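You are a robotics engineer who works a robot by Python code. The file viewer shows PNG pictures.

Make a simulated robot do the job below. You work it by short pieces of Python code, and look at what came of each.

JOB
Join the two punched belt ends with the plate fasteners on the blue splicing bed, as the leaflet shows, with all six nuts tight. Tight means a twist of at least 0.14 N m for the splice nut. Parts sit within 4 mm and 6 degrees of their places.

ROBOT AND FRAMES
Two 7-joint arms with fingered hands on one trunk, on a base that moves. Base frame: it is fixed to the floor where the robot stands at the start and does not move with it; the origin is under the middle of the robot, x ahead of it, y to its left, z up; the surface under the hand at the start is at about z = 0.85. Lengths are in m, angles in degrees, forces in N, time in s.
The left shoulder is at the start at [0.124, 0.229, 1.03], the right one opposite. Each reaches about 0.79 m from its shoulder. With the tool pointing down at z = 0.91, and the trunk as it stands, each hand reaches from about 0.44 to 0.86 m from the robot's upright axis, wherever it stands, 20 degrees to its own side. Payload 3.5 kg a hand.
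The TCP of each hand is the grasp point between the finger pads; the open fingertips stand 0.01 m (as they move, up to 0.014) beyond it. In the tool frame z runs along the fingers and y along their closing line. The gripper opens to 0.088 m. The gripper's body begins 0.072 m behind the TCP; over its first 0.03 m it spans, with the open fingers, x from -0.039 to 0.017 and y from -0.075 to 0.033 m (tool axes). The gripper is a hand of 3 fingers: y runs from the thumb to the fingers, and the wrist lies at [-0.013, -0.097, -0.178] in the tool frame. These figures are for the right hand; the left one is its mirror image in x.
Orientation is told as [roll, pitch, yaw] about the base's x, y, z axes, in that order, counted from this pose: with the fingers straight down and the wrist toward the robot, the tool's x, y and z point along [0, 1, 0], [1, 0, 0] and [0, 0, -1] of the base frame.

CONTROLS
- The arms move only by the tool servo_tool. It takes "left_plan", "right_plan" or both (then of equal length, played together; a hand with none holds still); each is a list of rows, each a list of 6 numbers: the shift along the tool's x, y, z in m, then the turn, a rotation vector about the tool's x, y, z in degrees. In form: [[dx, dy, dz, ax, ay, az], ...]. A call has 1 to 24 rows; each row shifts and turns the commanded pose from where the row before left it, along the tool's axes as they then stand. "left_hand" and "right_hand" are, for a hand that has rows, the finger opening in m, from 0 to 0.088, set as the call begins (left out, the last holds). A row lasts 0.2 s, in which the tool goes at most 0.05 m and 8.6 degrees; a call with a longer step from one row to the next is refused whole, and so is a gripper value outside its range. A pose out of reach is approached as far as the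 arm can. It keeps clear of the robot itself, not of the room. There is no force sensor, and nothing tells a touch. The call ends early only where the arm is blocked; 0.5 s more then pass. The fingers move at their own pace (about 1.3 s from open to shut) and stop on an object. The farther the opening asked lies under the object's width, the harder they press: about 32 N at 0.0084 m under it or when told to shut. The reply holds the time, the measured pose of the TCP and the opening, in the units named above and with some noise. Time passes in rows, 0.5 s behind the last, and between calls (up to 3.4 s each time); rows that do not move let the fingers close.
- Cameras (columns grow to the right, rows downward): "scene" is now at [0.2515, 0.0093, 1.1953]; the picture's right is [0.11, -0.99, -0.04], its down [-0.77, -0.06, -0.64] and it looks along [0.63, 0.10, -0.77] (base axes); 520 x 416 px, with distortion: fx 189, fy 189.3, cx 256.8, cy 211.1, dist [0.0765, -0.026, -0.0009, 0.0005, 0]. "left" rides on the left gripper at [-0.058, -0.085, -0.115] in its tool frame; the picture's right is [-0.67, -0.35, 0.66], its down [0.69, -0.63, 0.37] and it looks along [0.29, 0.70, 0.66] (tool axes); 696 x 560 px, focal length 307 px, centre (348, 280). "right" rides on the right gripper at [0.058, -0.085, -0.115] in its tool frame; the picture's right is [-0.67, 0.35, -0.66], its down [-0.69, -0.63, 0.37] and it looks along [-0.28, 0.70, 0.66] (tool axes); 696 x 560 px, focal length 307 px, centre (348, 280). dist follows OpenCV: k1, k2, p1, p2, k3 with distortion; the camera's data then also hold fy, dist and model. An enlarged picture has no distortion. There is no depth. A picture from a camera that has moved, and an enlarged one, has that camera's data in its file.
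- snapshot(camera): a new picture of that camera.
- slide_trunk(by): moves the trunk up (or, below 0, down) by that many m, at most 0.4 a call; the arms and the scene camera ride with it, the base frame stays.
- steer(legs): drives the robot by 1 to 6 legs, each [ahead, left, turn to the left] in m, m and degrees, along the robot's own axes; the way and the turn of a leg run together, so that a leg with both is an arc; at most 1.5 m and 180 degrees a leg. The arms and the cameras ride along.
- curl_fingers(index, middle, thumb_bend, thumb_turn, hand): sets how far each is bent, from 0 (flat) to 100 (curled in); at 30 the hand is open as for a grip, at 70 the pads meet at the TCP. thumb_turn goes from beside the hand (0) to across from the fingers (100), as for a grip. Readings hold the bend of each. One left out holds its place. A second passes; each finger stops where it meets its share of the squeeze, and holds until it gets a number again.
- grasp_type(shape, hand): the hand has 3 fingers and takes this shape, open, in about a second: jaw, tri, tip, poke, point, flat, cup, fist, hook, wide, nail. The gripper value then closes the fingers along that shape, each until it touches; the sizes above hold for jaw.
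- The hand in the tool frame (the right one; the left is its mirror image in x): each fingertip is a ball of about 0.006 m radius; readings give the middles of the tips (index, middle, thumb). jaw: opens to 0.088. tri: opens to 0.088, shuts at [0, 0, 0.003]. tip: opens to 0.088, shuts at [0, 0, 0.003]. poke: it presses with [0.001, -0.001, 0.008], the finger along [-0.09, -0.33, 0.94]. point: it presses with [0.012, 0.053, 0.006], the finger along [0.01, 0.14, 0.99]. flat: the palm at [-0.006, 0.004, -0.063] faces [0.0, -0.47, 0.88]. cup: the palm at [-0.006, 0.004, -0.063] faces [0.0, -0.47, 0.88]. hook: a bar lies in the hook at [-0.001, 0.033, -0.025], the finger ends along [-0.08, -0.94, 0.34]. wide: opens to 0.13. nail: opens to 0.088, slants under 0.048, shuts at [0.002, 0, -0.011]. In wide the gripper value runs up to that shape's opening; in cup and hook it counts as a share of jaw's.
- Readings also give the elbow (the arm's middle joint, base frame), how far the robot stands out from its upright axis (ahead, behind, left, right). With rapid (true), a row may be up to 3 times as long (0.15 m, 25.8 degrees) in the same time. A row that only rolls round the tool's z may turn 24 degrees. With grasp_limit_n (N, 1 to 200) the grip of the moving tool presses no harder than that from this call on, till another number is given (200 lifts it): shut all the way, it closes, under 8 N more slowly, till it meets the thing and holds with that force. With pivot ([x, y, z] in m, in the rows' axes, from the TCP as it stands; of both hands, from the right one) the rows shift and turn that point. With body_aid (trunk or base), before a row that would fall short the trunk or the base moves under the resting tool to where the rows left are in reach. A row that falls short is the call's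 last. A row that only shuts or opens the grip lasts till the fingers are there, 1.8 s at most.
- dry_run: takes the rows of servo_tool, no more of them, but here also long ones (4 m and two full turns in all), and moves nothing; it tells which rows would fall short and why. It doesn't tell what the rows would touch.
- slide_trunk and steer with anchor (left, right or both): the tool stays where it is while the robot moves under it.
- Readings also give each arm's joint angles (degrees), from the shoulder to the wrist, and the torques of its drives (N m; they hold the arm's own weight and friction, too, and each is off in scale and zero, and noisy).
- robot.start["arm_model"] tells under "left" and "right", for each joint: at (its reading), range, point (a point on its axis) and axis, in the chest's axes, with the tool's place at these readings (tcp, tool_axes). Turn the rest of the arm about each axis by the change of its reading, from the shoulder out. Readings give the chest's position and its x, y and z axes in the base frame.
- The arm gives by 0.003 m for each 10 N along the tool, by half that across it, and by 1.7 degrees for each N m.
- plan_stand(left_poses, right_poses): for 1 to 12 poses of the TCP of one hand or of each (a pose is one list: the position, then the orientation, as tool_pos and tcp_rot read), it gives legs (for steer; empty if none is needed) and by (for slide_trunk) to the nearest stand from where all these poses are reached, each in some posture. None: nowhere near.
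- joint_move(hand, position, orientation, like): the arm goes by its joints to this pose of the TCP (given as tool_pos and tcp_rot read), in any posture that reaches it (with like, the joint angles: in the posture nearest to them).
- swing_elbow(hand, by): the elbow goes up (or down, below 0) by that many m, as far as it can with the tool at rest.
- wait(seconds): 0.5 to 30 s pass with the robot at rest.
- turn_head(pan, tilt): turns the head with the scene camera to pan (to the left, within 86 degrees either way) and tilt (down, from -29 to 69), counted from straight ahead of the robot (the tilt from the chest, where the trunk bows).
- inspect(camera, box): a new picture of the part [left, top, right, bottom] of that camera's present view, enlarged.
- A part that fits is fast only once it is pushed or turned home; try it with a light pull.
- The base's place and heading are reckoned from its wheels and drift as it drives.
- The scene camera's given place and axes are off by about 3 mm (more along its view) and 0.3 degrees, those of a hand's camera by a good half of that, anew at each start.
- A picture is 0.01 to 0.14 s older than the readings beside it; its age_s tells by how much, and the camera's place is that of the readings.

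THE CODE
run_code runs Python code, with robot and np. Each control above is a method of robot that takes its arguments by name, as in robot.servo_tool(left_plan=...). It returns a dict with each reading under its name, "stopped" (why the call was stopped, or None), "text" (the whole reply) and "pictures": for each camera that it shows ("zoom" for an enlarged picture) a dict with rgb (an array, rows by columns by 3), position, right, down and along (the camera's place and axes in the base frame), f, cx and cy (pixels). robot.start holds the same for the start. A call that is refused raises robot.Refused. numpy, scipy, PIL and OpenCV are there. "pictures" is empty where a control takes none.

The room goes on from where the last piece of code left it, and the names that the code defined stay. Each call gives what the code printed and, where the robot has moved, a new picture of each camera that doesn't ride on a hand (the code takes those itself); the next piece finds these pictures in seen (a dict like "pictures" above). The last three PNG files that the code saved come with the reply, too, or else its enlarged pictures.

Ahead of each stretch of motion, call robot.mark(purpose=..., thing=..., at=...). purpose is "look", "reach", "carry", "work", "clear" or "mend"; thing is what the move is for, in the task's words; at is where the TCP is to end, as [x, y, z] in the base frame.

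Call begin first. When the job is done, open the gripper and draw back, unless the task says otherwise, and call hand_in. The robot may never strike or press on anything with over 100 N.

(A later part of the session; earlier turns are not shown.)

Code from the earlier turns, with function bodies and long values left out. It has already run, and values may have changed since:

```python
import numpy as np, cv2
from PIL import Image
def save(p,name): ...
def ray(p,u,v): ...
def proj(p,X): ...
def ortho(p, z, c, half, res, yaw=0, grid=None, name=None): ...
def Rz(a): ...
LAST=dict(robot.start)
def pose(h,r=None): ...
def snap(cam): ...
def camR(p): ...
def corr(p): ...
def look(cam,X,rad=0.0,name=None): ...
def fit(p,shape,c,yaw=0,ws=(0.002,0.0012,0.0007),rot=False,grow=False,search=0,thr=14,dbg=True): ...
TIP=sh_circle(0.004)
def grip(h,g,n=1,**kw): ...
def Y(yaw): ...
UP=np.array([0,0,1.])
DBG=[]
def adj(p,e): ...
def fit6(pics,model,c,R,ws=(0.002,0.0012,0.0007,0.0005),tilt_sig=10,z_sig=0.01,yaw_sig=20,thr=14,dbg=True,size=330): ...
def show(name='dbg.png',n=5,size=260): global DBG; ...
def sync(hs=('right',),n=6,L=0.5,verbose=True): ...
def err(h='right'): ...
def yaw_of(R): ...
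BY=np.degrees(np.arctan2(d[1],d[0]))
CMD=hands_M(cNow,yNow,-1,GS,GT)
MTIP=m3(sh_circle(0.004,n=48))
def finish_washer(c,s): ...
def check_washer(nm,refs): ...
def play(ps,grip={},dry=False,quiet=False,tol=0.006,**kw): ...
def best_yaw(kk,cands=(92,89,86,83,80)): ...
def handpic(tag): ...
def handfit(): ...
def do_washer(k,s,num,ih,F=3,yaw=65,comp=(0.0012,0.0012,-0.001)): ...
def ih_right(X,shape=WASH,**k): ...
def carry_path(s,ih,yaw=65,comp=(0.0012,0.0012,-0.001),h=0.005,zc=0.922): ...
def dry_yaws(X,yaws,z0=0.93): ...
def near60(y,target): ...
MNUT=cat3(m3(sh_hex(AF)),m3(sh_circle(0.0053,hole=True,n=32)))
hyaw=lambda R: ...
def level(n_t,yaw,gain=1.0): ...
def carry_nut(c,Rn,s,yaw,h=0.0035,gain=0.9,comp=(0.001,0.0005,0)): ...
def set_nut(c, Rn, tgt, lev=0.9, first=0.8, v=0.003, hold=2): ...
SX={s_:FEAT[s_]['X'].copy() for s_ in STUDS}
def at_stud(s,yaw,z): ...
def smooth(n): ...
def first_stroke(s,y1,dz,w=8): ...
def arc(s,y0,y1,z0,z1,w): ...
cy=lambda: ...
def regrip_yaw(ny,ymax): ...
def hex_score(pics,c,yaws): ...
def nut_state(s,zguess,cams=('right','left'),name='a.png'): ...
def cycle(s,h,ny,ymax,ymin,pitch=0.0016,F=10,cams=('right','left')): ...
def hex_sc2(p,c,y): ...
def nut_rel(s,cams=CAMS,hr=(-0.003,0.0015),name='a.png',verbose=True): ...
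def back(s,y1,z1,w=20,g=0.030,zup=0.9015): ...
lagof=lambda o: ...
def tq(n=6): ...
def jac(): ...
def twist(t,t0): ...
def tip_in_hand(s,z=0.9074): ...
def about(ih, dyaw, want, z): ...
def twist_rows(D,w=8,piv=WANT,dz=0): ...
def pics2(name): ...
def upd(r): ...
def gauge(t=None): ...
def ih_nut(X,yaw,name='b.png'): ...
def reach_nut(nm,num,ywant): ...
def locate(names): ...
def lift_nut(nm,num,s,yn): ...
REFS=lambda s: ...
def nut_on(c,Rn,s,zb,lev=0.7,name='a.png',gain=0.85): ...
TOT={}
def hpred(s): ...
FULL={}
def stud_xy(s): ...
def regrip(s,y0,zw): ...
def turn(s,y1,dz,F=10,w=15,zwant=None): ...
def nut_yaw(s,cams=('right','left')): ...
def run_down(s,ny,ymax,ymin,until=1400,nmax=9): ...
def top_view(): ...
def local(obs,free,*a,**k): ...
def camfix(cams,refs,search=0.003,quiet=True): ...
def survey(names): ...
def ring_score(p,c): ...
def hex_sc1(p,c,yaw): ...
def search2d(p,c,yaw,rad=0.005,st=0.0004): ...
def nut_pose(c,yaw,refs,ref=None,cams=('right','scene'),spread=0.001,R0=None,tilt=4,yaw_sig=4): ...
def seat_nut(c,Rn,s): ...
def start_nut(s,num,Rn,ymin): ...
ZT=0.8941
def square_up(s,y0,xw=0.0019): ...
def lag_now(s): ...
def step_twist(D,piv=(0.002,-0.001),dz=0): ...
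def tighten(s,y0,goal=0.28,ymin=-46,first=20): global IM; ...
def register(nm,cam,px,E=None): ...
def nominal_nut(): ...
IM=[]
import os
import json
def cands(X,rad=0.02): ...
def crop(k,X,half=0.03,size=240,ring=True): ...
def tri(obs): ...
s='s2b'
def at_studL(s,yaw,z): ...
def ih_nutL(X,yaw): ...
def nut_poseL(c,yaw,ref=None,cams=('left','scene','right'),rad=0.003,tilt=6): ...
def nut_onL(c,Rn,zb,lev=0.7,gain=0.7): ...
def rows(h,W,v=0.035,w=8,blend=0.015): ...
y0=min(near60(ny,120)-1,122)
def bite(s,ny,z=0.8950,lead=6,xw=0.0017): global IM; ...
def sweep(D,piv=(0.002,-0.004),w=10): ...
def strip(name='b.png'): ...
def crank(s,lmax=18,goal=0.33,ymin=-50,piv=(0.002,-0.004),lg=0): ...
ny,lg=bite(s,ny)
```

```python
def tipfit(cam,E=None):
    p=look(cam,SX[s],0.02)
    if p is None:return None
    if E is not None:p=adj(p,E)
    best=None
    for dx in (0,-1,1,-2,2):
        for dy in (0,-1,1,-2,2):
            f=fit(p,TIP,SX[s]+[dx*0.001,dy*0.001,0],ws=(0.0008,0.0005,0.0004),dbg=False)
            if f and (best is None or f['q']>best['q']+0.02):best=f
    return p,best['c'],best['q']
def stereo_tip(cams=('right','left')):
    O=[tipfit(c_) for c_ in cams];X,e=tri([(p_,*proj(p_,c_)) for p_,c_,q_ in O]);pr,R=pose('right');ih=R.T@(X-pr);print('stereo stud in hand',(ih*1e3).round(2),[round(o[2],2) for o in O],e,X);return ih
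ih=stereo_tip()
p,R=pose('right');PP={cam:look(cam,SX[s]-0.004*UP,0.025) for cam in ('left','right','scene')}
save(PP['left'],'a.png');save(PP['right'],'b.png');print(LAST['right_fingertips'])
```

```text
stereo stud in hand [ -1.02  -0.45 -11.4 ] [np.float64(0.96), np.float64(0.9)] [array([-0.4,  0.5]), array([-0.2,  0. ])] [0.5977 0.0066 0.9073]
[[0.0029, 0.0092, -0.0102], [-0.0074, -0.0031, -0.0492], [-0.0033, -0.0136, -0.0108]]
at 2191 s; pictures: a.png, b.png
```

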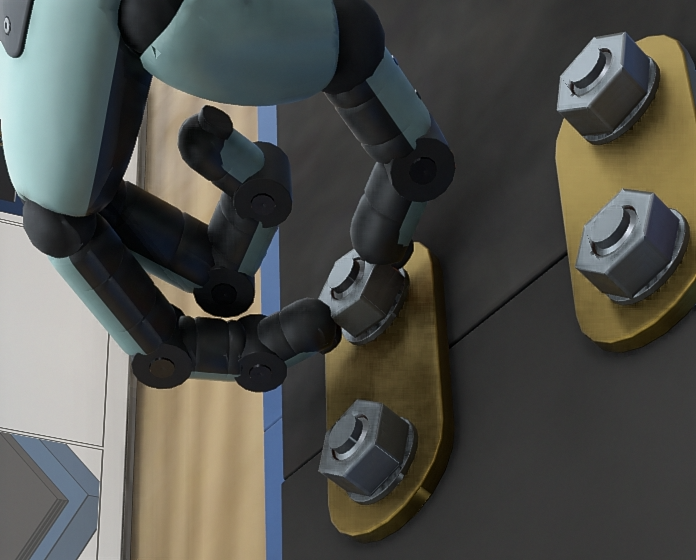

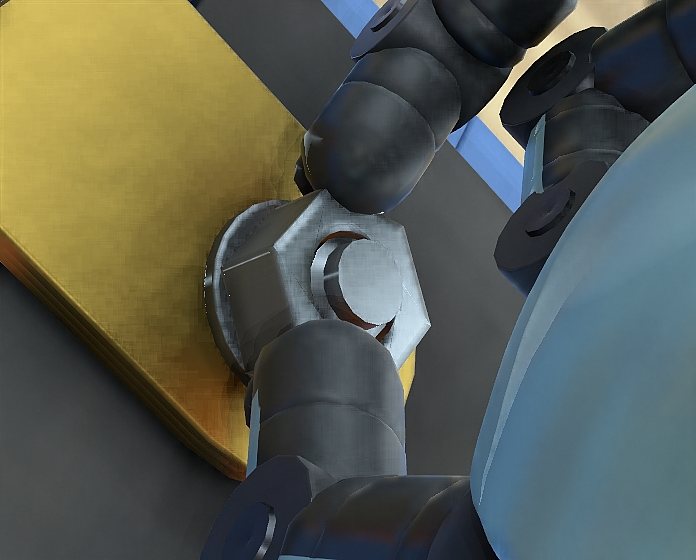

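```python
def stereo_tip(cams=('right','left')):
    O=[tipfit(c_) for c_ in cams]
    pr,R=pose('right')
    if any(o is None or o[2]<0.75 for o in O):
        X=O[0][1]
    else:X,e=tri([(p_,*proj(p_,c_)) for p_,c_,q_ in O])
    ih=R.T@(X-pr);print('   stereo stud in hand',(ih*1e3).round(2),[None if o is None else round(float(o[2]),2) for o in O],'z %.4f'%X[2]);return ih
def hop(s,y1,z1,zup=0.8975,g=0.030):
    p,R=CMD['right'];y0=cy();n=max(2,int(np.ceil(abs(y1-y0)/7.5)));ys=y0+(y1-y0)*np.arange(1,n+1)/n
    play({'right':[CMD['right']]*2+[at_stud(s,y,zup) for y in ys]+[at_stud(s,y1,z1)]*2},{'right':g});sync(('right',),6,verbose=False)
    CMD['right']=(CMD['right'][0],Y(hyaw(CMD['right'][1])))
def clamp(s,want=np.array([0.002,-0.001,-0.0136])):
    global IM
    IM=[];ih=stereo_tip();e=ih-want;p,R=CMD['right'];e=np.where(np.abs(e)>0.0006,0.65*e,0);e[1]*=0.5
    p2=p+R@e;g0=gauge();play({'right':[(p2,R)]*6},{'right':0.0},grasp_limit_n=200);lg=lag_now(s)
    print('g0 %.3f shut %.3f lag %.0f'%(g0,gauge(),lg),LAST['right_fingertips'][::2],LAST['right_joint torques'][4:]);stereo_tip();return lg
robot.mark(purpose='work',thing='nut 6',at=at_stud(s,0,ZT)[0].tolist())
hop(s,24.6-10,0.8940);lg=clamp(s)
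g,lg=sweep(7,(0.002,-0.009));stereo_tip();strip()
```

```text
t=2193.6 right pos [0.599  0.0048 0.8945] err [-0.6  0.2  0.5] rot [0.2, 0.1, 27.9] rerr [ 0.1  0.2 -0.1] gap 0.0307 bend [66.0, 94.0, 47.0, 100.0]
   stereo stud in hand [  4.02  -0.53 -12.83] [0.92, 0.88] z 0.9073
t=2195.3 right pos [0.5987 0.0052 0.8938] err [ 0.  -0.5  0.3] rot [0.2, 0.1, 28.0] rerr [ 0.1  0.2 -0. ] gap 0.0105 bend [73.0, 97.0, 50.0, 100.0]
g0 -0.001 shut -0.006 lag 4 [[0.003, 0.0111, -0.0096], [0.0017, -0.0139, -0.011]] [-0.05, 0.21, 0.03]
   stereo stud in hand [  1.92  -0.32 -12.63] [0.83, 0.9] z 0.9064
  yaw 7.6 nut 15.6 gauge 0.076 lag 8 gap 0.0093 z 0.8942 [[0.003, 0.0108, -0.0087], [0.0007, -0.0141, -0.0114]] [-0.44, -0.1, 0.08] err [ 0.7  0.2 -0.7]
   stereo stud in hand [  3.51  -0.98 -13.46] [0.9, 0.88] z 0.9077
at 2199 s; pictures: scene, b.png
```

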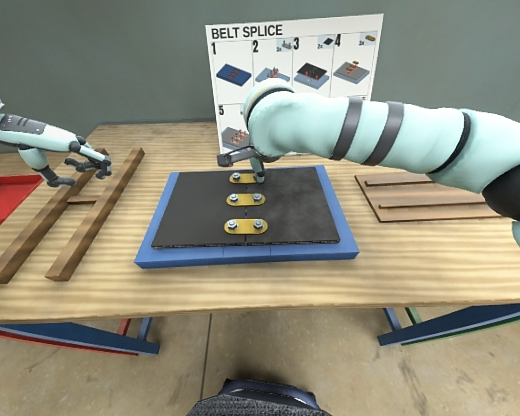

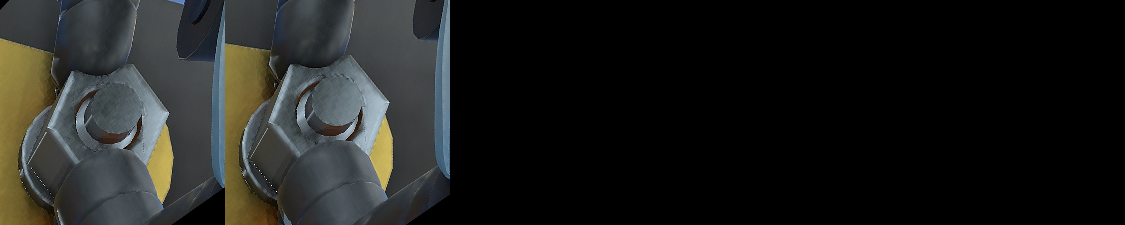

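```python
for i in range(6):
    g,lg=sweep(8,(0.002,-0.003))
    if lg>=17 or g>0.33:break
stereo_tip();strip()
```

```text
yaw -0.4 nut 9.6 gauge 0.142 lag 10 gap 0.0088 z 0.8942 [[0.003, 0.0108, -0.0087], [0.0007, -0.0141, -0.0114]] [0.34, -0.24, 0.04] err [ 1.1  0.3 -0.7]
  yaw -8.4 nut 3.6 gauge 0.124 lag 12 gap 0.0088 z 0.8943 [[0.003, 0.0108, -0.0087], [0.0007, -0.0141, -0.0114]] [-0.09, -0.4, 0.05] err [ 1.2  0.4 -0.8]
  yaw -16.4 nut -4.4 gauge 0.101 lag 12 gap 0.0086 z 0.8948 [[0.003, 0.0108, -0.0087], [0.0, -0.0138, -0.0105]] [-0.09, -0.49, 0.02] err [ 1.6  1.1 -1.3]
  yaw -24.4 nut -4.4 gauge 0.175 lag 20 gap 0.0086 z 0.8948 [[0.003, 0.0108, -0.0087], [0.0, -0.0138, -0.0105]] [0.01, -0.69, 0.04] err [ 2.1  1.2 -1.3]
   stereo stud in hand [  1.51  -1.69 -11.53] [0.88, 0.96] z 0.9063
at 2205 s; pictures: scene, b.png
```

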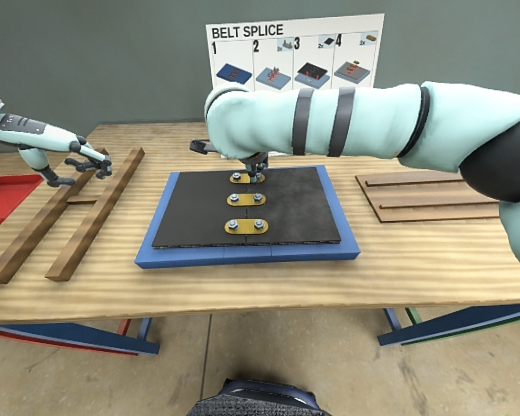

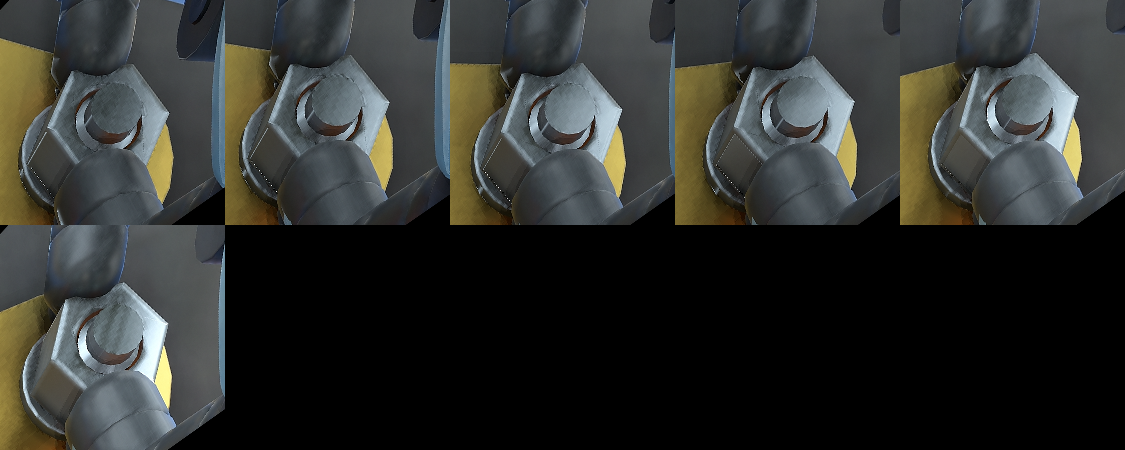

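```python
print(np.round(jac()[4:],3))
def nyaw(s,cams=('right','left')):
    # nut yaw, free in xy per camera
    ys=np.arange(0,60,1.0);g=np.arange(-0.002,0.00201,0.0005);tot=np.zeros(len(ys));out=[]
    for cam in cams:
        o=tipfit(cam)
        if o is None or o[2]<0.7:continue
        p,c0,q=o;c0=c0-0.0024*UP;S=np.array([hex_score([p],c0+[a,b,0],ys) for a in g[2:-2] for b in g[2:-2]]);i,j=np.unravel_index(S.argmax(),S.shape)
        c,R,q=fit6([p],MNUT,c0+[g[2:-2][i//5],g[2:-2][i%5],0],Rz(ys[j]),ws=(0.0006,0.0004),tilt_sig=0.05,yaw_sig=3,z_sig=0.00001,size=300)
        out.append((yaw_of(R)-BY,list(q.values())[0]))
    y0=cy()+15;ys=[near60(o[0],y0) for o in out];w=np.array([o[1] for o in out])**2;y=float(np.dot(ys,w)/w.sum());print('   nut yaw %.1f'%y,np.round(ys,1),np.round(np.sqrt(w),2));DBG.clear();return y
ny=nyaw(s)
def ratchet(s,ny,lead=12,z=0.8940,lmax=17,piv=(0.002,-0.006),D=7,goal=0.36,ymin=-52,want=np.array([0.0026,-0.001,-0.0136])):
    hop(s,ny-lead,z,zup=0.896,g=0.026);lg=clamp(s,want);gm=0
    while cy()-D>ymin:
        g,lg=sweep(D,piv);gm=max(gm,g)
        if lg>=lmax or g>goal or LAST['right_finger_gap']<0.006:break
    stereo_tip();strip();n2=nyaw(s);print('ADVANCE %.1f  max gauge %.3f'%(ny-near60(n2,ny-15),gm));return n2
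ny=ratchet(s,ny)
```

```text
[[-0.171  0.005 -0.102  0.075  0.995 -0.074]
 [-0.075  0.153 -0.047  0.901  0.435 -0.012]
 [ 0.016  0.021  0.009  0.598 -0.11  -0.794]]
   nut yaw -4.1 [-3.6 -4.5] [0.56 0.68]
t=2206.7 right pos [0.5992 0.006  0.8953] err [0.4 2.  1.3] rot [-0.1, -0.1, -3.0] rerr [-0.1 -0.1 -0.3] gap 0.0266 bend [69.0, 93.0, 50.0, 100.0]
   stereo stud in hand [-1.69  0.49 -9.62] [0.77, 0.94] z 0.9049
t=2208.3 right pos [0.5983 0.0015 0.8936] err [-0.5  0.3  2.2] rot [0.0, -0.1, -3.0] rerr [-0.  -0.1 -0.3] gap 0.0096 bend [73.0, 98.0, 50.0, 100.0]
g0 -0.003 shut -0.034 lag 6 [[0.0019, 0.0109, -0.01], [0.0011, -0.0147, -0.011]] [-0.36, -0.06, 0.02]
   stereo stud in hand [  2.33   2.14 -11.  ] [0.79, 0.98] z 0.9046
  yaw -23.1 nut -7.1 gauge 0.018 lag 16 gap 0.0090 z 0.8937 [[0.0031, 0.0106, -0.0091], [-0.0002, -0.0145, -0.0115]] [-0.28, -0.36, 0.01] err [ 1.1 -0.6 -2.2]
  yaw -30.1 nut -8.1 gauge 0.085 lag 22 gap 0.0089 z 0.8937 [[0.0033, 0.0108, -0.0095], [-0.001, -0.0143, -0.0109]] [0.24, -0.43, -0.03] err [ 0.4  0.7 -2.3]
   stereo stud in hand [  5.13  -2.47 -12.59] [0.85, 0.92] z 0.9063
   nut yaw -10.3 [ -8.7 -11. ] [0.49 0.76]
ADVANCE 6.2  max gauge 0.085
at 2209 s; pictures: scene, b.png
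```

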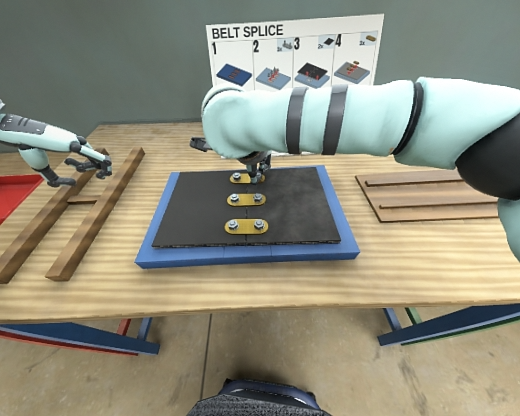

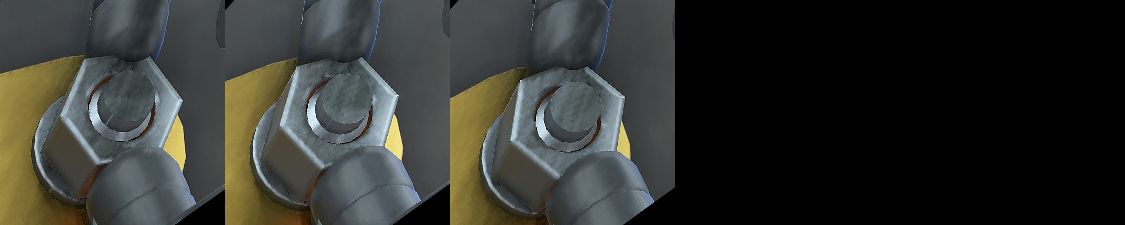

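```python
def mono(z=0.9075):
    p,c_,q=tipfit('right');o,d=ray(p,*proj(p,c_));X=o+d*(z-o[2])/d[2];pr,R=pose('right');ih=R.T@(X-pr);print('   stud in hand',(ih*1e3).round(2),'q %.2f'%q);return ih
def clamp(s,z,xw=0.0020):
    global IM
    IM=[];ih=mono();p,R=CMD['right'];ex=ih[0]-xw;ez=z-pose('right')[0][2];ey=ih[1]+0.0008
    p2=p+R@np.r_[0.65*ex if abs(ex)>0.0006 else 0,0.5*ey if abs(ey)>0.0012 else 0,0]+UP*(0.65*ez if abs(ez)>0.0005 else 0)
    g0=gauge();play({'right':[(p2,R)]*6},{'right':0.0},grasp_limit_n=200);lg=lag_now(s)
    print('g0 %.3f shut %.3f lag %.0f'%(g0,gauge(),lg),LAST['right_fingertips'][::2],LAST['right_joint torques'][4:]);mono();return lg
def twist_on(s,lmax=17,piv=(0.002,-0.003),D=8,goal=0.33,ymin=-52):
    gm=0
    while cy()-D>ymin:
        g,lg=sweep(D,piv);gm=max(gm,g);mono()
        if lg>=lmax or g>goal or LAST['right_finger_gap']<0.006:break
    strip();return gm
ny0=50.0
regrip(s,ny0-8,0.8948);n1=nyaw(s);lg=clamp(s,0.8948);gm=twist_on(s);ny=nyaw(s)
```

```text
t=2212.2 right pos [0.5991 0.0058 0.8951] err [-0.8  0.5  0.3] rot [-0.1, 0.1, 55.4] rerr [-0.1 -0.  -0. ] gap 0.0316 bend [66.0, 93.0, 46.0, 100.0]
   drift [ 0.4 -0.5 -0.1] stud moved [-0.  -0.1  0. ]
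   nut yaw 50.7 [49.8 51.2] [0.68 0.91]
   stud in hand [  2.63   0.18 -12.4 ] q 0.90
t=2214.5 right pos [0.6001 0.0053 0.8958] err [0.2 0.2 1.1] rot [-0.1, 0.1, 55.8] rerr [-0.1 -0.   0.4] gap 0.0089 bend [73.0, 100.0, 50.0, 100.0]
g0 -0.037 shut 0.097 lag 8 [[0.002, 0.0111, -0.0085], [0.0017, -0.015, -0.0108]] [0.1, 0.14, 0.1]
   stud in hand [  2.32  -0.3  -11.7 ] q 0.85
  yaw 34.0 nut 48.0 gauge 0.156 lag 14 gap 0.0081 z 0.8960 [[0.0032, 0.0121, -0.0088], [-0.0001, -0.0144, -0.0113]] [-0.36, -0.05, 0.11] err [ 1.3 -0.1 -1.3]
   stud in hand [  2.11  -1.15 -11.5 ] q 0.90
  yaw 26.0 nut 48.0 gauge 0.121 lag 22 gap 0.0077 z 0.8969 [[0.0032, 0.0121, -0.0088], [-0.0016, -0.0137, -0.0107]] [-0.97, -0.49, 0.03] err [ 2.4 -1.1 -2.2]
   stud in hand [  0.4    1.71 -10.6 ] q 0.92
   nut yaw 46.2 [50.  44.7] [0.5  0.78]
at 2216 s; pictures: scene, b.png
```

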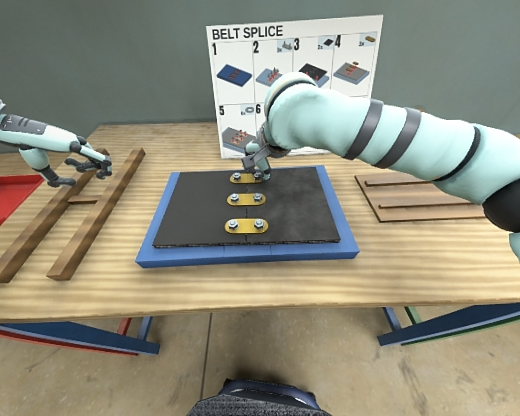

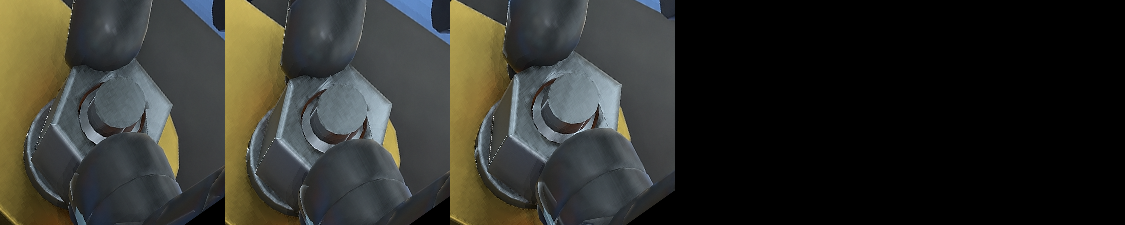

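```python
def twist_on(s,lmax=17,piv=(0.002,-0.004),D=7,goal=0.33,ymin=-52,zw=0.8945):
    gm=0
    while cy()-D>ymin:
        e=pose('right')[0][2]-zw;dz=-min(0.6*e,0.001) if e>0.0003 and CMD['right'][0][2]>0.8915 else 0
        play({'right':twist_rows(D,w=10,piv=np.array(piv),dz=dz)},quiet=True);p,R=pose('right');g=gauge();lg=lag_now(s);gm=max(gm,g)
        print('  yaw %.1f nut %.1f gauge %.3f lag %.0f gap %.4f z %.4f'%(cy(),cy()+lg,g,lg,LAST['right_finger_gap'],p[2]),LAST['right_fingertips'][::2],LAST['right_joint torques'][4:],'err',(R.T@err('right')*1e3).round(1),end='');mono()
        if lg>=lmax or g>goal or LAST['right_finger_gap']<0.006:break
    strip();return gm
hop(s,48-12,0.8938,zup=0.8955,g=0.026);n1=nyaw(s);lg=clamp(s,0.8938);gm=twist_on(s,lmax=19);ny=nyaw(s)
```

```text
t=2217.8 right pos [0.6006 0.0041 0.8942] err [ 0.8 -1.   0.4] rot [-0.2, 0.2, 49.5] rerr [-0.3 -0.   0.1] gap 0.0259 bend [70.0, 93.0, 50.0, 100.0]
   nut yaw 47.9 [51.2 46.1] [0.55 0.76]
   stud in hand [  4.42  -1.57 -13.31] q 0.85
t=2219.5 right pos [0.5986 0.0056 0.8938] err [-0.1 -1.4 -0.2] rot [-0.3, 0.0, 49.7] rerr [-0.2 -0.2  0.3] gap 0.0114 bend [73.0, 98.0, 50.0, 100.0]
g0 0.025 shut 0.021 lag 14 [[0.0029, 0.0111, -0.0102], [0.0025, -0.0146, -0.0115]] [-0.47, 0.09, 0.01]
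   stud in hand [  1.59   0.48 -13.71] q 0.88
  yaw 29.0 nut 49.0 gauge 0.077 lag 20 gap 0.0098 z 0.8947 [[0.0032, 0.0114, -0.0089], [0.0, -0.014, -0.0111]] [-1.1, -0.44, -0.01] err [ 1.9 -0.6 -0.7]   stud in hand [ -2.03   0.55 -12.81] q 0.92
   nut yaw 50.4 [50.8 50.2] [0.55 0.69]
at 2220 s; pictures: scene, b.png
```

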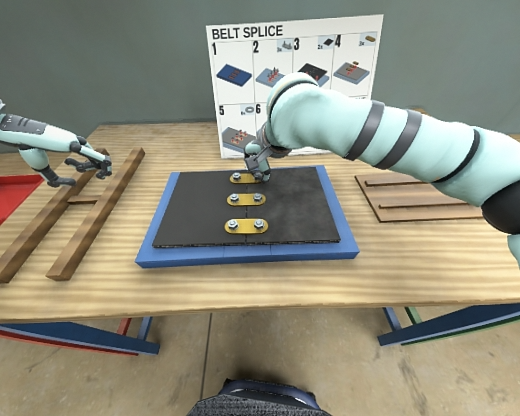

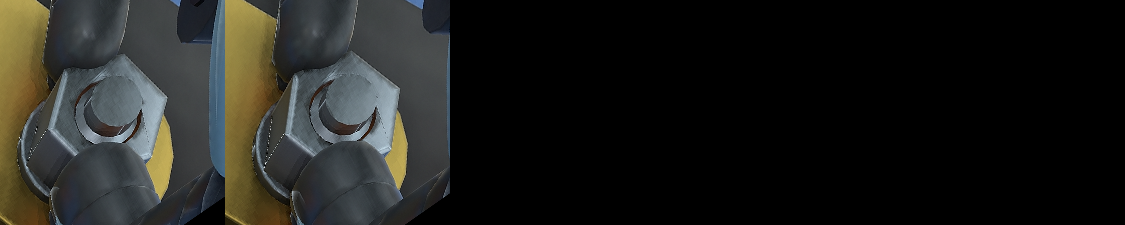

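```python
print([np.shape(a) for a in MNUT],[np.shape(a) for a in MTIP]);print(MTIP[0][:3],MTIP[1][:3],MNUT[0][:3],TIP[0][:3])
```

```text
[(80, 3), (80, 3)] [(48, 3), (48, 3)]
[[0.004  0.     0.    ]
 [0.004  0.0005 0.    ]
 [0.0039 0.001  0.    ]] [[1.     0.     0.    ]
 [0.9914 0.1305 0.    ]
 [0.9659 0.2588 0.    ]] [[ 0.0082 -0.0038  0.    ]
 [ 0.0082 -0.0027  0.    ]
 [ 0.0082 -0.0016  0.    ]] [[0.004  0.    ]
 [0.004  0.0005]
 [0.0039 0.001 ]]
at 2220 s; pictures: none, as the robot has not moved
```

```python
HT=0.0024
MSEAT=(np.vstack([MNUT[0],MTIP[0]+[0,0,HT]]),np.vstack([MNUT[1],MTIP[1]]))
def seatfit(p,c0,rad=0.005,dbg=True,size=300):
    res=0.0001;half=0.017;G=[]
    for z in (c0[2],c0[2]+HT):
        im=cv2.GaussianBlur(ortho(p,z,c0[:2],half,res,0).astype(np.float32),(0,0),1.8)
        G.append((-cv2.Sobel(im,cv2.CV_32F,0,1,ksize=3)/8,-cv2.Sobel(im,cv2.CV_32F,1,0,ksize=3)/8))
    gs=np.arange(-rad,rad+1e-9,0.0002);A,B=np.meshgrid(gs,gs,indexing='ij')
    def sc(P,N,g):
        i=np.clip(np.round((half-(A[...,None]+P[:,0]))/res-.5).astype(int),0,339);j=np.clip(np.round((half-(B[...,None]+P[:,1]))/res-.5).astype(int),0,339)
        d=g[0][i,j]*N[:,0,None]+g[1][i,j]*N[:,1,None];t=-g[0][i,j]*N[:,1,None]+g[1][i,j]*N[:,0,None]
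        return np.clip(np.linalg.norm(d,axis=-1)-1.5*np.linalg.norm(t,axis=-1),0,4).sum(-1)
    S0=sc(MTIP[0],MTIP[1],G[1])+sc(MNUT[0][48:],MNUT[1][48:],G[0]);best=None
    for y in np.arange(0,60,2.5):
        R=Rz(y);S=S0+1.5*sc(MNUT[0][:48]@R.T,MNUT[1][:48]@R.T,G[0]);k=np.unravel_index(S.argmax(),S.shape)
        if best is None or S[k]>best[0]:best=(S[k],c0+[gs[k[0]],gs[k[1]],0],y)
    c,R,q=fit6([p],MSEAT,best[1],Rz(best[2]),ws=(0.0005,0.0004),tilt_sig=0.02,yaw_sig=3,z_sig=0.00001,dbg=dbg,size=size)
    return c,yaw_of(R),list(q.values())[0]
def state(s,pr_=True):
    c0=np.r_[SX[s][:2],SX[s][2]-HT];p=look('right',c0,0.02);c,y,q=seatfit(p,c0);pr,R=pose('right');ih=R.T@(c-pr);lag=(y-hyaw(R)+15)%60-15
    if pr_:print('   nut in hand',(ih*1e3).round(2),'nut yaw %.1f lag %.1f q %.2f'%(hyaw(R)-BY+lag,lag,q))
    return ih,hyaw(R)-BY+lag,lag
DBG.clear();import time;t0=time.time();state(s);print(time.time()-t0)
for cam in ('left','scene'):
    c0=SX[s]-HT*UP;c,y,q=seatfit(look(cam,c0,0.02),c0);print(cam,c,y-BY,q)
# replay on the right camera's recent zooms
L=sorted([f for f in os.listdir('pics') if f.endswith('zoom.json')],key=lambda f:int(f.split('_')[0]));print(L[-3:])
show('a.png',n=3,size=300)
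```

```text
nut in hand [ -2.04   0.46 -10.52] nut yaw 44.7 lag 15.3 q 0.66
4.0376715660095215
left [0.5959 0.0088 0.9052] -11.675999168596773 0.82
scene [0.5978 0.0067 0.9052] -10.492992696542672 0.69
['7000_zoom.json', '7001_zoom.json', '7003_zoom.json']
at 2220 s; pictures: a.png
```

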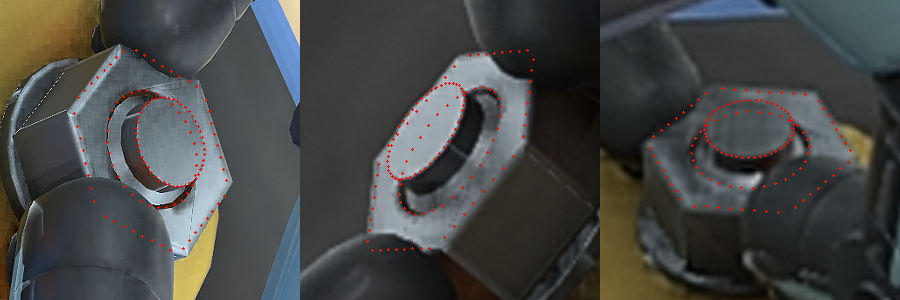

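```python
pr,R=pose('right');f=FULL['right'];Rc=camR(f);Roff=R.T@Rc;poff=R.T@(np.array(f['position'])-pr)
seq=[]
for fn in L:
    k=int(fn.split('_')[0])
    if k<5700:continue
    j=json.load(open('pics/'+fn))
    if not(0.99<j['position'][2]<1.03) or j['position'][1]>0.2 or j['f']<1000:continue
    Rt=camR(j)@Roff.T
    if Rt[2,2]>-0.995:continue
    pt=np.array(j['position'])-Rt@poff
    sn=min(SX,key=lambda n:np.linalg.norm(SX[n][:2]-pt[:2]))
    if np.linalg.norm(SX[sn][:2]-pt[:2])>0.01:continue
    u,v=proj(j,SX[sn])
    if abs(u-348)>80 or abs(v-280)>80:continue
    if seq and np.allclose(seq[-1][2],pt,atol=1e-5):continue
    seq.append((k,sn,pt,Rt,j))
print(len(seq));print([(a[0],a[1],round(hyaw(a[3])-BY),round(a[2][2],4)) for a in seq])
```

```text
82
[(5710, 's1a', -49, np.float64(0.8904)), (5730, 's1a', -49, np.float64(0.8925)), (5750, 's1a', -49, np.float64(0.8918)), (5770, 's1a', -49, np.float64(0.8936)), (5779, 's1a', -49, np.float64(0.8935)), (5801, 's1a', -49, np.float64(0.8927)), (5817, 's1a', 71, np.float64(0.8946)), (5821, 's1a', 51, np.float64(0.895)), (5824, 's1a', 31, np.float64(0.8947)), (5827, 's1a', 11, np.float64(0.8943)), (5830, 's1a', -9, np.float64(0.8945)), (5833, 's1a', -19, np.float64(0.8951)), (5836, 's1a', -28, np.float64(0.894)), (5839, 's1a', -39, np.float64(0.8945)), (5842, 's1a', -46, np.float64(0.8955)), (5853, 's1a', -46, np.float64(0.8956)), (5919, 's2a', 108, np.float64(0.9008)), (5965, 's2a', 108, np.float64(0.9008)), (6008, 's2a', 108, np.float64(0.8989)), (6026, 's2a', -48, np.float64(0.8978)), (6052, 's2a', -49, np.float64(0.8964)), (6076, 's2a', -49, np.float64(0.8945)), (6100, 's2a', -49, np.float64(0.8945)), (6113, 's2a', -49, np.float64(0.8946)), (6139, 's2a', -49, np.float64(0.8947)), (6163, 's2a', -49, np.float64(0.8935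)), (6187, 's2a', -49, np.float64(0.8934)), (6211, 's2a', -49, np.float64(0.8934)), (6235, 's2a', -49, np.float64(0.8927)), (6259, 's2a', -49, np.float64(0.8942)), (6283, 's2a', -49, np.float64(0.8926)), (6296, 's2a', -49, np.float64(0.8926)), (6322, 's2a', -21, np.float64(0.8933)), (6340, 's2a', 104, np.float64(0.8936)), (6344, 's2a', 84, np.float64(0.8948)), (6347, 's2a', 64, np.float64(0.8948)), (6350, 's2a', 54, np.float64(0.8951)), (6353, 's2a', 44, np.float64(0.894)), (6356, 's2a', 35, np.float64(0.8946)), (6359, 's2a', 25, np.float64(0.895)), (6363, 's2a', 15, np.float64(0.8947)), (6374, 's2a', 15, np.float64(0.8943)), (6581, 's2b', 110, np.float64(0.9085)), (6597, 's2b', -66, np.float64(0.8948)), (6620, 's2b', -66, np.float64(0.895)), (6643, 's2b', -66, np.float64(0.8931)), (6680, 's2b', -62, np.float64(0.8924)), (6703, 's2b', -62, np.float64(0.8919)), (6726, 's2b', -62, np.float64(0.8926)), (6749, 's2b', -62, np.float64(0.8936)), (6786, 's2b', -60, np.float64(0.8918)), (6804, 's2b', 122, np.float64(0.8953)), (6808, 's2b', 102, np.float64(0.8947)), (6811, 's2b', 82, np.float64(0.8947)), (6814, 's2b', 62, np.float64(0.8932)), (6817, 's2b', 42, np.float64(0.8936)), (6820, 's2b', 32, np.float64(0.8933)), (6823, 's2b', 22, np.float64(0.8943)), (6826, 's2b', 12, np.float64(0.8938)), (6829, 's2b', 2, np.float64(0.8937)), (6856, 's2b', 31, np.float64(0.8943)), (6859, 's2b', 31, np.float64(0.8949)), (6862, 's2b', 3, np.float64(0.8959)), (6879, 's2b', 15, np.float64(0.8926)), (6884, 's2b', 15, np.float64(0.893)), (6890, 's2b', 8, np.float64(0.8933)), (6891, 's2b', 8, np.float64(0.8933)), (6897, 's2b', 0, np.float64(0.8938)), (6900, 's2b', -8, np.float64(0.8941)), (6903, 's2b', -16, np.float64(0.8937)), (6906, 's2b', -24, np.float64(0.8931)), (6921, 's2b', -16, np.float64(0.8944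)), (6926, 's2b', -16, np.float64(0.893)), (6932, 's2b', -23, np.float64(0.8925)), (6935, 's2b', -30, np.float64(0.8922)), (6956, 's2b', 42, np.float64(0.8954)), (6962, 's2b', 42, np.float64(0.8958)), (6966, 's2b', 34, np.float64(0.8949)), (6970, 's2b', 27, np.float64(0.8969)), (6984, 's2b', 36, np.float64(0.8927)), (6990, 's2b', 36, np.float64(0.8947)), (6994, 's2b', 29, np.float64(0.8947))]
at 2220 s; pictures: none, as the robot has not moved
```

```python
sel=[a for a in seq if 5817<=a[0]<=5842 or 6340<=a[0]<=6363 or a[0]>=6804]
tiles=[]
GA={5821:-.008,5824:.034,5827:.042,5830:.14,5833:.127,5836:.252,5839:.241,5842:.382,6344:.033,6347:.1,6350:.123,6353:.161,6356:.239,6359:.286,6363:.205,6808:-.086,6811:-.04,6814:-.031,6817:.045,6820:.092,6823:.13,6826:.148,6829:.177,6859:-.076,6862:.069,6884:-.006,6890:.076,6897:.142,6900:.124,6903:.101,6906:.175,6926:-.034,6932:.018,6935:.085,6962:.097,6966:.156,6970:.121,6990:.021,6994:.077}
for k,sn,pt,Rt,j in sel:
    if k not in GA:continue
    p=dict(j);p['rgb']=np.array(Image.open('pics/%d_zoom.png'%k).convert('RGB'));p['cam']='right';p=corr(p)
    c0=np.r_[(pt+Rt@np.array([0.0015,-0.0005,0]))[:2],pt[2]+0.0108]
    DBG.clear();c,y,q=seatfit(p,c0,rad=0.0042,dbg=False);ih=Rt.T@(c-pt);lag=(y-hyaw(Rt)+15)%60-15
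    print(k,sn,'hand %.0f nut %.1f lag %.1f'%(hyaw(Rt)-BY,hyaw(Rt)-BY+lag,lag),'xy',(ih[:2]*1e3).round(1),'q',q,'gauge',GA[k])
    im=ortho(p,c0[2],(pt+Rt@np.array([0.0015,-0.0005,0]))[:2],0.02,0.0002,hyaw(Rt)).copy();cv2.putText(im,'%d %.2f'%(k,GA[k]),(2,12),0,0.45,(255,255,0),1);tiles.append(im)
while len(tiles)%8:tiles.append(tiles[0]*0)
Image.fromarray(np.vstack([np.hstack(tiles[i:i+8]) for i in range(0,len(tiles),8)])).save('a.png')
```

```text
5821 s1a hand 51 nut 52.3 lag 1.5 xy [1.1 0.8] q 0.7 gauge -0.008
5824 s1a hand 31 nut 30.7 lag -0.3 xy [1.  0.8] q 0.62 gauge 0.034
5827 s1a hand 11 nut 10.6 lag -0.4 xy [0.8 0.6] q 0.62 gauge 0.042
5830 s1a hand -9 nut -5.2 lag 3.8 xy [0.6 0.6] q 0.65 gauge 0.14
5833 s1a hand -19 nut -9.2 lag 9.5 xy [0.9 0.4] q 0.66 gauge 0.127
5836 s1a hand -28 nut -18.9 lag 9.5 xy [0.9 0.4] q 0.56 gauge 0.252
5839 s1a hand -39 nut -26.3 lag 12.4 xy [ 1.3 -0.3] q 0.66 gauge 0.241
5842 s1a hand -46 nut -32.5 lag 13.2 xy [ 1.  -0.3] q 0.68 gauge 0.382
6344 s2a hand 84 nut 96.5 lag 12.4 xy [ 1.3 -0.1] q 0.63 gauge 0.033
6347 s2a hand 64 nut 72.2 lag 8.1 xy [ 1.2 -0.1] q 0.7 gauge 0.1
6350 s2a hand 54 nut 61.4 lag 7.2 xy [ 1.3 -0. ] q 0.7 gauge 0.123
6353 s2a hand 44 nut 50.7 lag 6.3 xy [ 1.1 -0. ] q 0.7 gauge 0.161
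6356 s2a hand 35 nut 42.7 lag 8.0 xy [ 1.2 -0.1] q 0.7 gauge 0.239
6359 s2a hand 25 nut 39.6 lag 14.9 xy [ 0.9 -0.1] q 0.71 gauge 0.286
6363 s2a hand 15 nut 30.3 lag 15.8 xy [-0.3  0.1] q 0.7 gauge 0.205
6808 s2b hand 102 nut 114.9 lag 12.7 xy [2.4 1.8] q 0.54 gauge -0.086
6811 s2b hand 82 nut 91.5 lag 9.5 xy [2.3 1.8] q 0.62 gauge -0.04
6814 s2b hand 62 nut 69.7 lag 7.5 xy [2.1 2. ] q 0.57 gauge -0.031
6817 s2b hand 42 nut 47.7 lag 5.8 xy [2.  1.9] q 0.61 gauge 0.045
6820 s2b hand 32 nut 42.1 lag 9.8 xy [1.9 1.9] q 0.66 gauge 0.092
6823 s2b hand 22 nut 29.7 lag 7.2 xy [1.9 1.9] q 0.6 gauge 0.13
6826 s2b hand 12 nut 21.7 lag 9.2 xy [1.8 1.7] q 0.64 gauge 0.148
6829 s2b hand 2 nut 29.7 lag 27.4 xy [2.3 1.8] q 0.71 gauge 0.177
6859 s2b hand 31 nut 21.2 lag -10.0 xy [-0.2 -0.7] q 0.57 gauge -0.076
6862 s2b hand 3 nut 24.7 lag 21.9 xy [-2.  -1.1] q 0.56 gauge 0.069
6884 s2b hand 15 nut 13.8 lag -0.8 xy [-0.4  1.1] q 0.67 gauge -0.006
6890 s2b hand 8 nut 10.0 lag 2.2 xy [-0.4  0.6] q 0.67 gauge 0.076
6897 s2b hand -0 nut 3.6 lag 3.8 xy [-0.5  0.6] q 0.68 gauge 0.142
6900 s2b hand -8 nut 8.6 lag 16.5 xy [-0.5  0.5] q 0.65 gauge 0.124
6903 s2b hand -16 nut -6.9 lag 9.2 xy [-0.8  0.4] q 0.68 gauge 0.101
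6906 s2b hand -24 nut -9.2 lag 14.9 xy [-0.9  0.4] q 0.67 gauge 0.175
6926 s2b hand -16 nut -18.2 lag -1.7 xy [2.6 1.3] q 0.71 gauge -0.034
6932 s2b hand -23 nut 2.3 lag 25.3 xy [2.2 0.9] q 0.73 gauge 0.018
6935 s2b hand -30 nut -12.4 lag 17.5 xy [2.4 0.7] q 0.71 gauge 0.085
6962 s2b hand 42 nut 45.5 lag 3.3 xy [ 1.7 -1. ] q 0.59 gauge 0.097
6966 s2b hand 34 nut 47.8 lag 13.4 xy [ 1. -1.] q 0.61 gauge 0.156
6970 s2b hand 27 nut 47.5 lag 21.0 xy [ 0.2 -1. ] q 0.65 gauge 0.121
6990 s2b hand 36 nut 46.7 lag 10.5 xy [-1.4 -0. ] q 0.67 gauge 0.021
6994 s2b hand 29 nut 45.7 lag 16.3 xy [-1.9  0.2] q 0.66 gauge 0.077
at 2220 s; pictures: a.png
```

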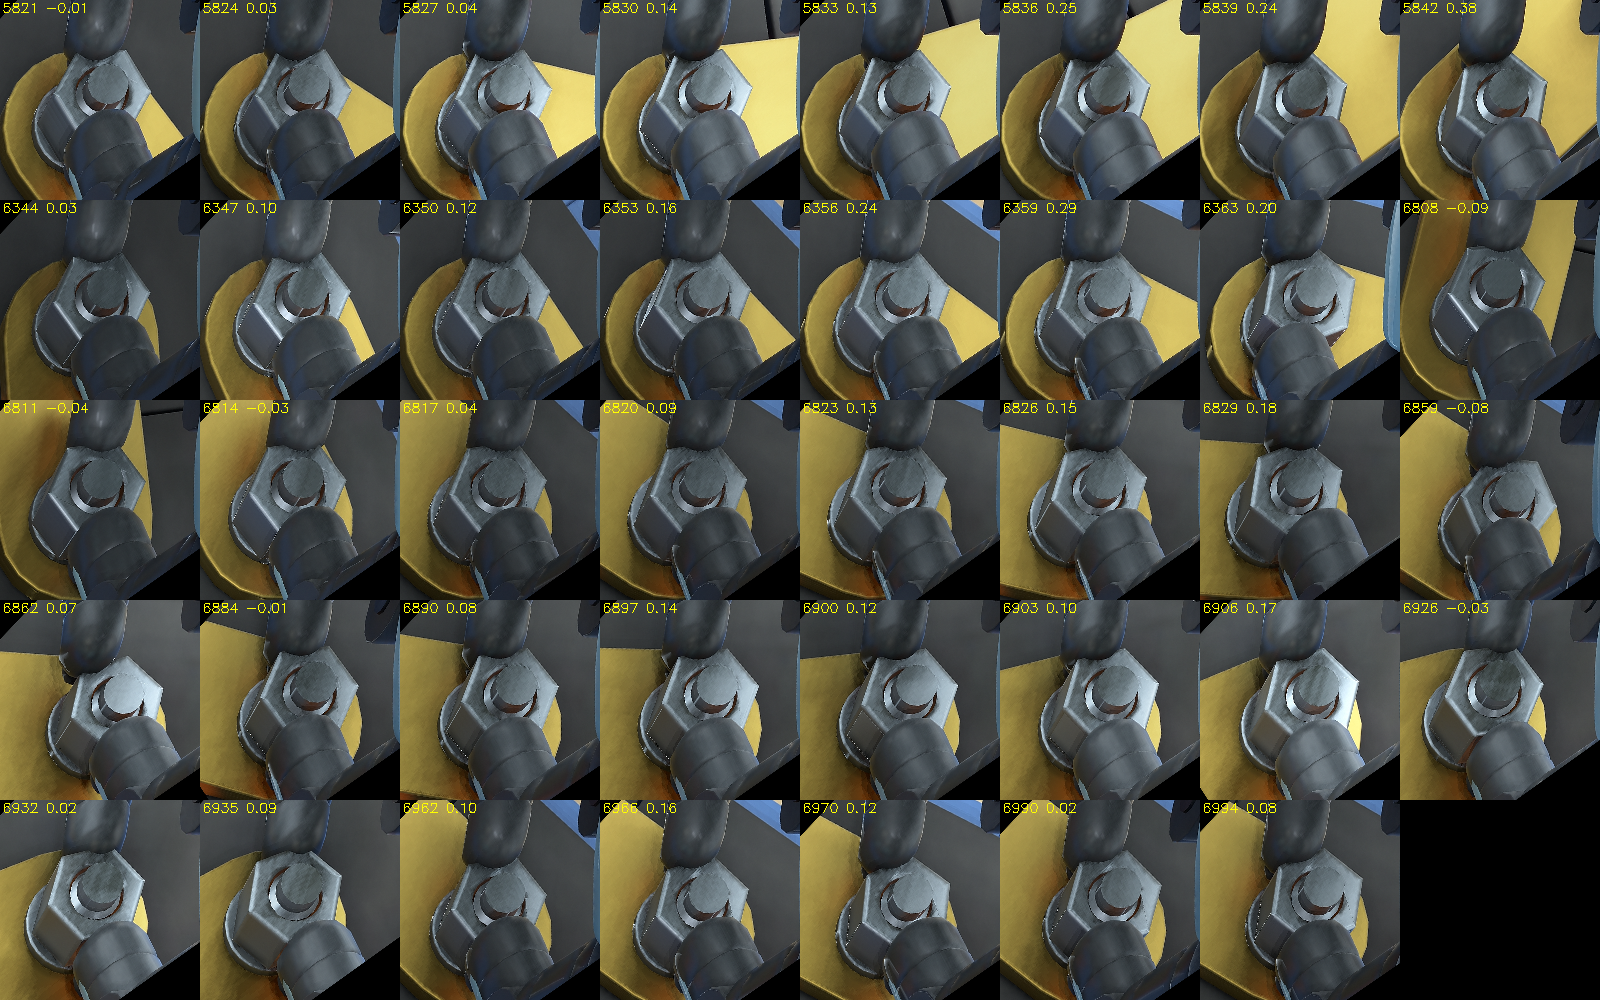

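```python
def state(s,pr_=True):
    pr,R=pose('right');c0=np.r_[(pr+R@np.array([0.0015,-0.0005,0]))[:2],SX[s][2]-HT];p=look('right',c0,0.02);c,y,q=seatfit(p,c0,rad=0.0046,dbg=False);ih=R.T@(c-pr)
    hy=hyaw(R);ys=hy+np.arange(-12,48,1.0);sc=hex_score([p],c,ys);lag=ys[sc.argmax()]-hy
    im=ortho(p,c0[2],c0[:2],0.018,0.00016,hy).copy();IM.append(im[:225,:225])
    if pr_:print('   nut in hand',(ih*1e3).round(2),'nut yaw %.1f lag %.1f q %.2f'%(hy-BY+lag,lag,q),'gauge %.3f'%gauge(),'gap %.4f'%LAST['right_finger_gap'],LAST['right_fingertips'][::2],LAST['right_joint torques'][4:])
    return ih,hy-BY+lag,lag
def place(s,z=0.8944,xw=0.0013,n=3):
    for i in range(n+1):
        ih,ny,lg=state(s);ex=ih[0]-xw;ey=ih[1];ez=z-pose('right')[0][2]
        if (abs(ex)<0.0007 and abs(ey)<0.0015 and abs(ez)<0.0007) or i==n:return ny
        p,R=CMD['right'];p2=p+R@np.r_[0.55*ex if abs(ex)>0.0005 else 0,0.5*ey if abs(ey)>0.001 else 0,0]+UP*(0.55*ez if abs(ez)>0.0005 else 0)
        play({'right':[(p2,R)]*2},quiet=True)
def shut(s):
    grip('right',0.0,n=2,grasp_limit_n=200,quiet=True);return state(s)
def twist_on(s,lmax=17,D=6,goal=0.30,ymin=-52,zw=0.8950,st=None,xw=0.0011):
    gm=0;ih,ny,lg=st
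    while cy()-D>ymin:
        e=pose('right')[0][2]-zw;dz=-min(0.5*e,0.0007) if e>0.0003 and CMD['right'][0][2]>0.892 else 0
        py=-0.002-(0.004 if ih[0]<xw-0.0005 else 0)
        play({'right':twist_rows(D,w=8,piv=np.array([0.002,py]),dz=dz)},quiet=True);g=gauge();gm=max(gm,g);print('yaw %.1f z %.4f'%(cy(),pose('right')[0][2]),end='');ih,ny,lg=state(s)
        if lg>=lmax or g>goal or LAST['right_finger_gap']<0.006:break
    strip();return gm,ny
IM=[];hop(s,49-6,0.8944,zup=0.8955,g=0.026);ny=place(s);strip()
```

```text
t=2222.3 right pos [0.6011 0.0059 0.8948] err [1.2 0.6 0.4] rot [0.1, 0.1, 56.4] rerr [-0.   0.1 -0. ] gap 0.0266 bend [68.0, 93.0, 50.0, 100.0]
   nut in hand [  3.37  -1.09 -10.4 ] nut yaw 51.0 lag 8.0 q 0.77 gauge 0.018 gap 0.0266 [[0.0011, 0.019, -0.0102], [0.0008, -0.0203, -0.0114]] [-0.16, 0.22, 0.03]
   nut in hand [  0.02   1.17 -11.61] nut yaw 50.0 lag 7.0 q 0.53 gauge 0.017 gap 0.0266 [[0.0011, 0.019, -0.0102], [0.0008, -0.0203, -0.0114]] [-0.07, 0.19, 0.03]
   nut in hand [  1.96   0.72 -10.41] nut yaw 51.0 lag 8.0 q 0.72 gauge -0.011 gap 0.0266 [[0.0011, 0.019, -0.0102], [0.0008, -0.0203, -0.0114]] [-0.12, 0.22, 0.01]
at 2223 s; pictures: scene, b.png
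```

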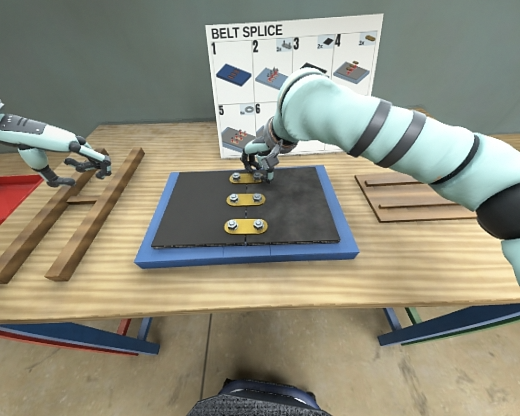

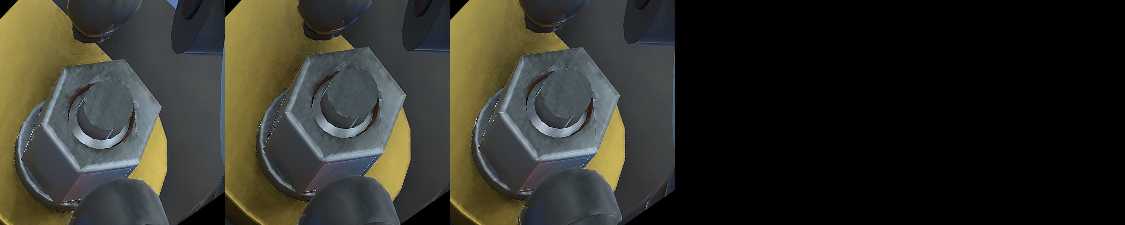

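```python
def state(s,pr_=True):
    f=snap('right');Rt=camR(f)@Roff.T;pt=np.array(f['position'])-Rt@poff
    c0=np.r_[(pt+Rt@np.array([0.0015,-0.0005,0]))[:2],pt[2]+0.0108];p=look('right',c0,0.02)
    Rt=camR(p['raw'])@Roff.T;pt=np.array(p['raw']['position'])-Rt@poff;c0=np.r_[(pt+Rt@np.array([0.0015,-0.0005,0]))[:2],pt[2]+0.0108]
    c,y,q=seatfit(p,c0,rad=0.0046,dbg=False);ih=Rt.T@(c-pt)
    hy=hyaw(Rt);ys=hy+np.arange(-12,48,1.0);sc=hex_score([p],c,ys);lag=ys[sc.argmax()]-hy
    im=ortho(p,c0[2],c0[:2],0.018,0.00016,hy).copy();IM.append(im[:225,:225])
    if pr_:print('   nut in hand',(ih[:2]*1e3).round(2),'z %.4f/%.4f'%(pose('right')[0][2],pt[2]),'nut yaw %.1f lag %.1f q %.2f'%(hy-BY+lag,lag,q),'gauge %.3f'%gauge(),'gap %.4f'%LAST['right_finger_gap'],LAST['right_fingertips'][::2],LAST['right_joint torques'][4:])
    return ih,hy-BY+lag,lag
st=state(s);st=state(s)
```

```text
nut in hand [ 1.14 -0.01] z 0.8948/0.8944 nut yaw 49.9 lag 7.0 q 0.78 gauge -0.011 gap 0.0266 [[0.0011, 0.019, -0.0102], [0.0008, -0.0203, -0.0114]] [-0.12, 0.22, 0.01]
   nut in hand [1.15 0.02] z 0.8948/0.8944 nut yaw 50.9 lag 8.0 q 0.72 gauge -0.011 gap 0.0266 [[0.0011, 0.019, -0.0102], [0.0008, -0.0203, -0.0114]] [-0.12, 0.22, 0.01]
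at 2223 s; pictures: 7021_zoom.png, 7023_zoom.png
```

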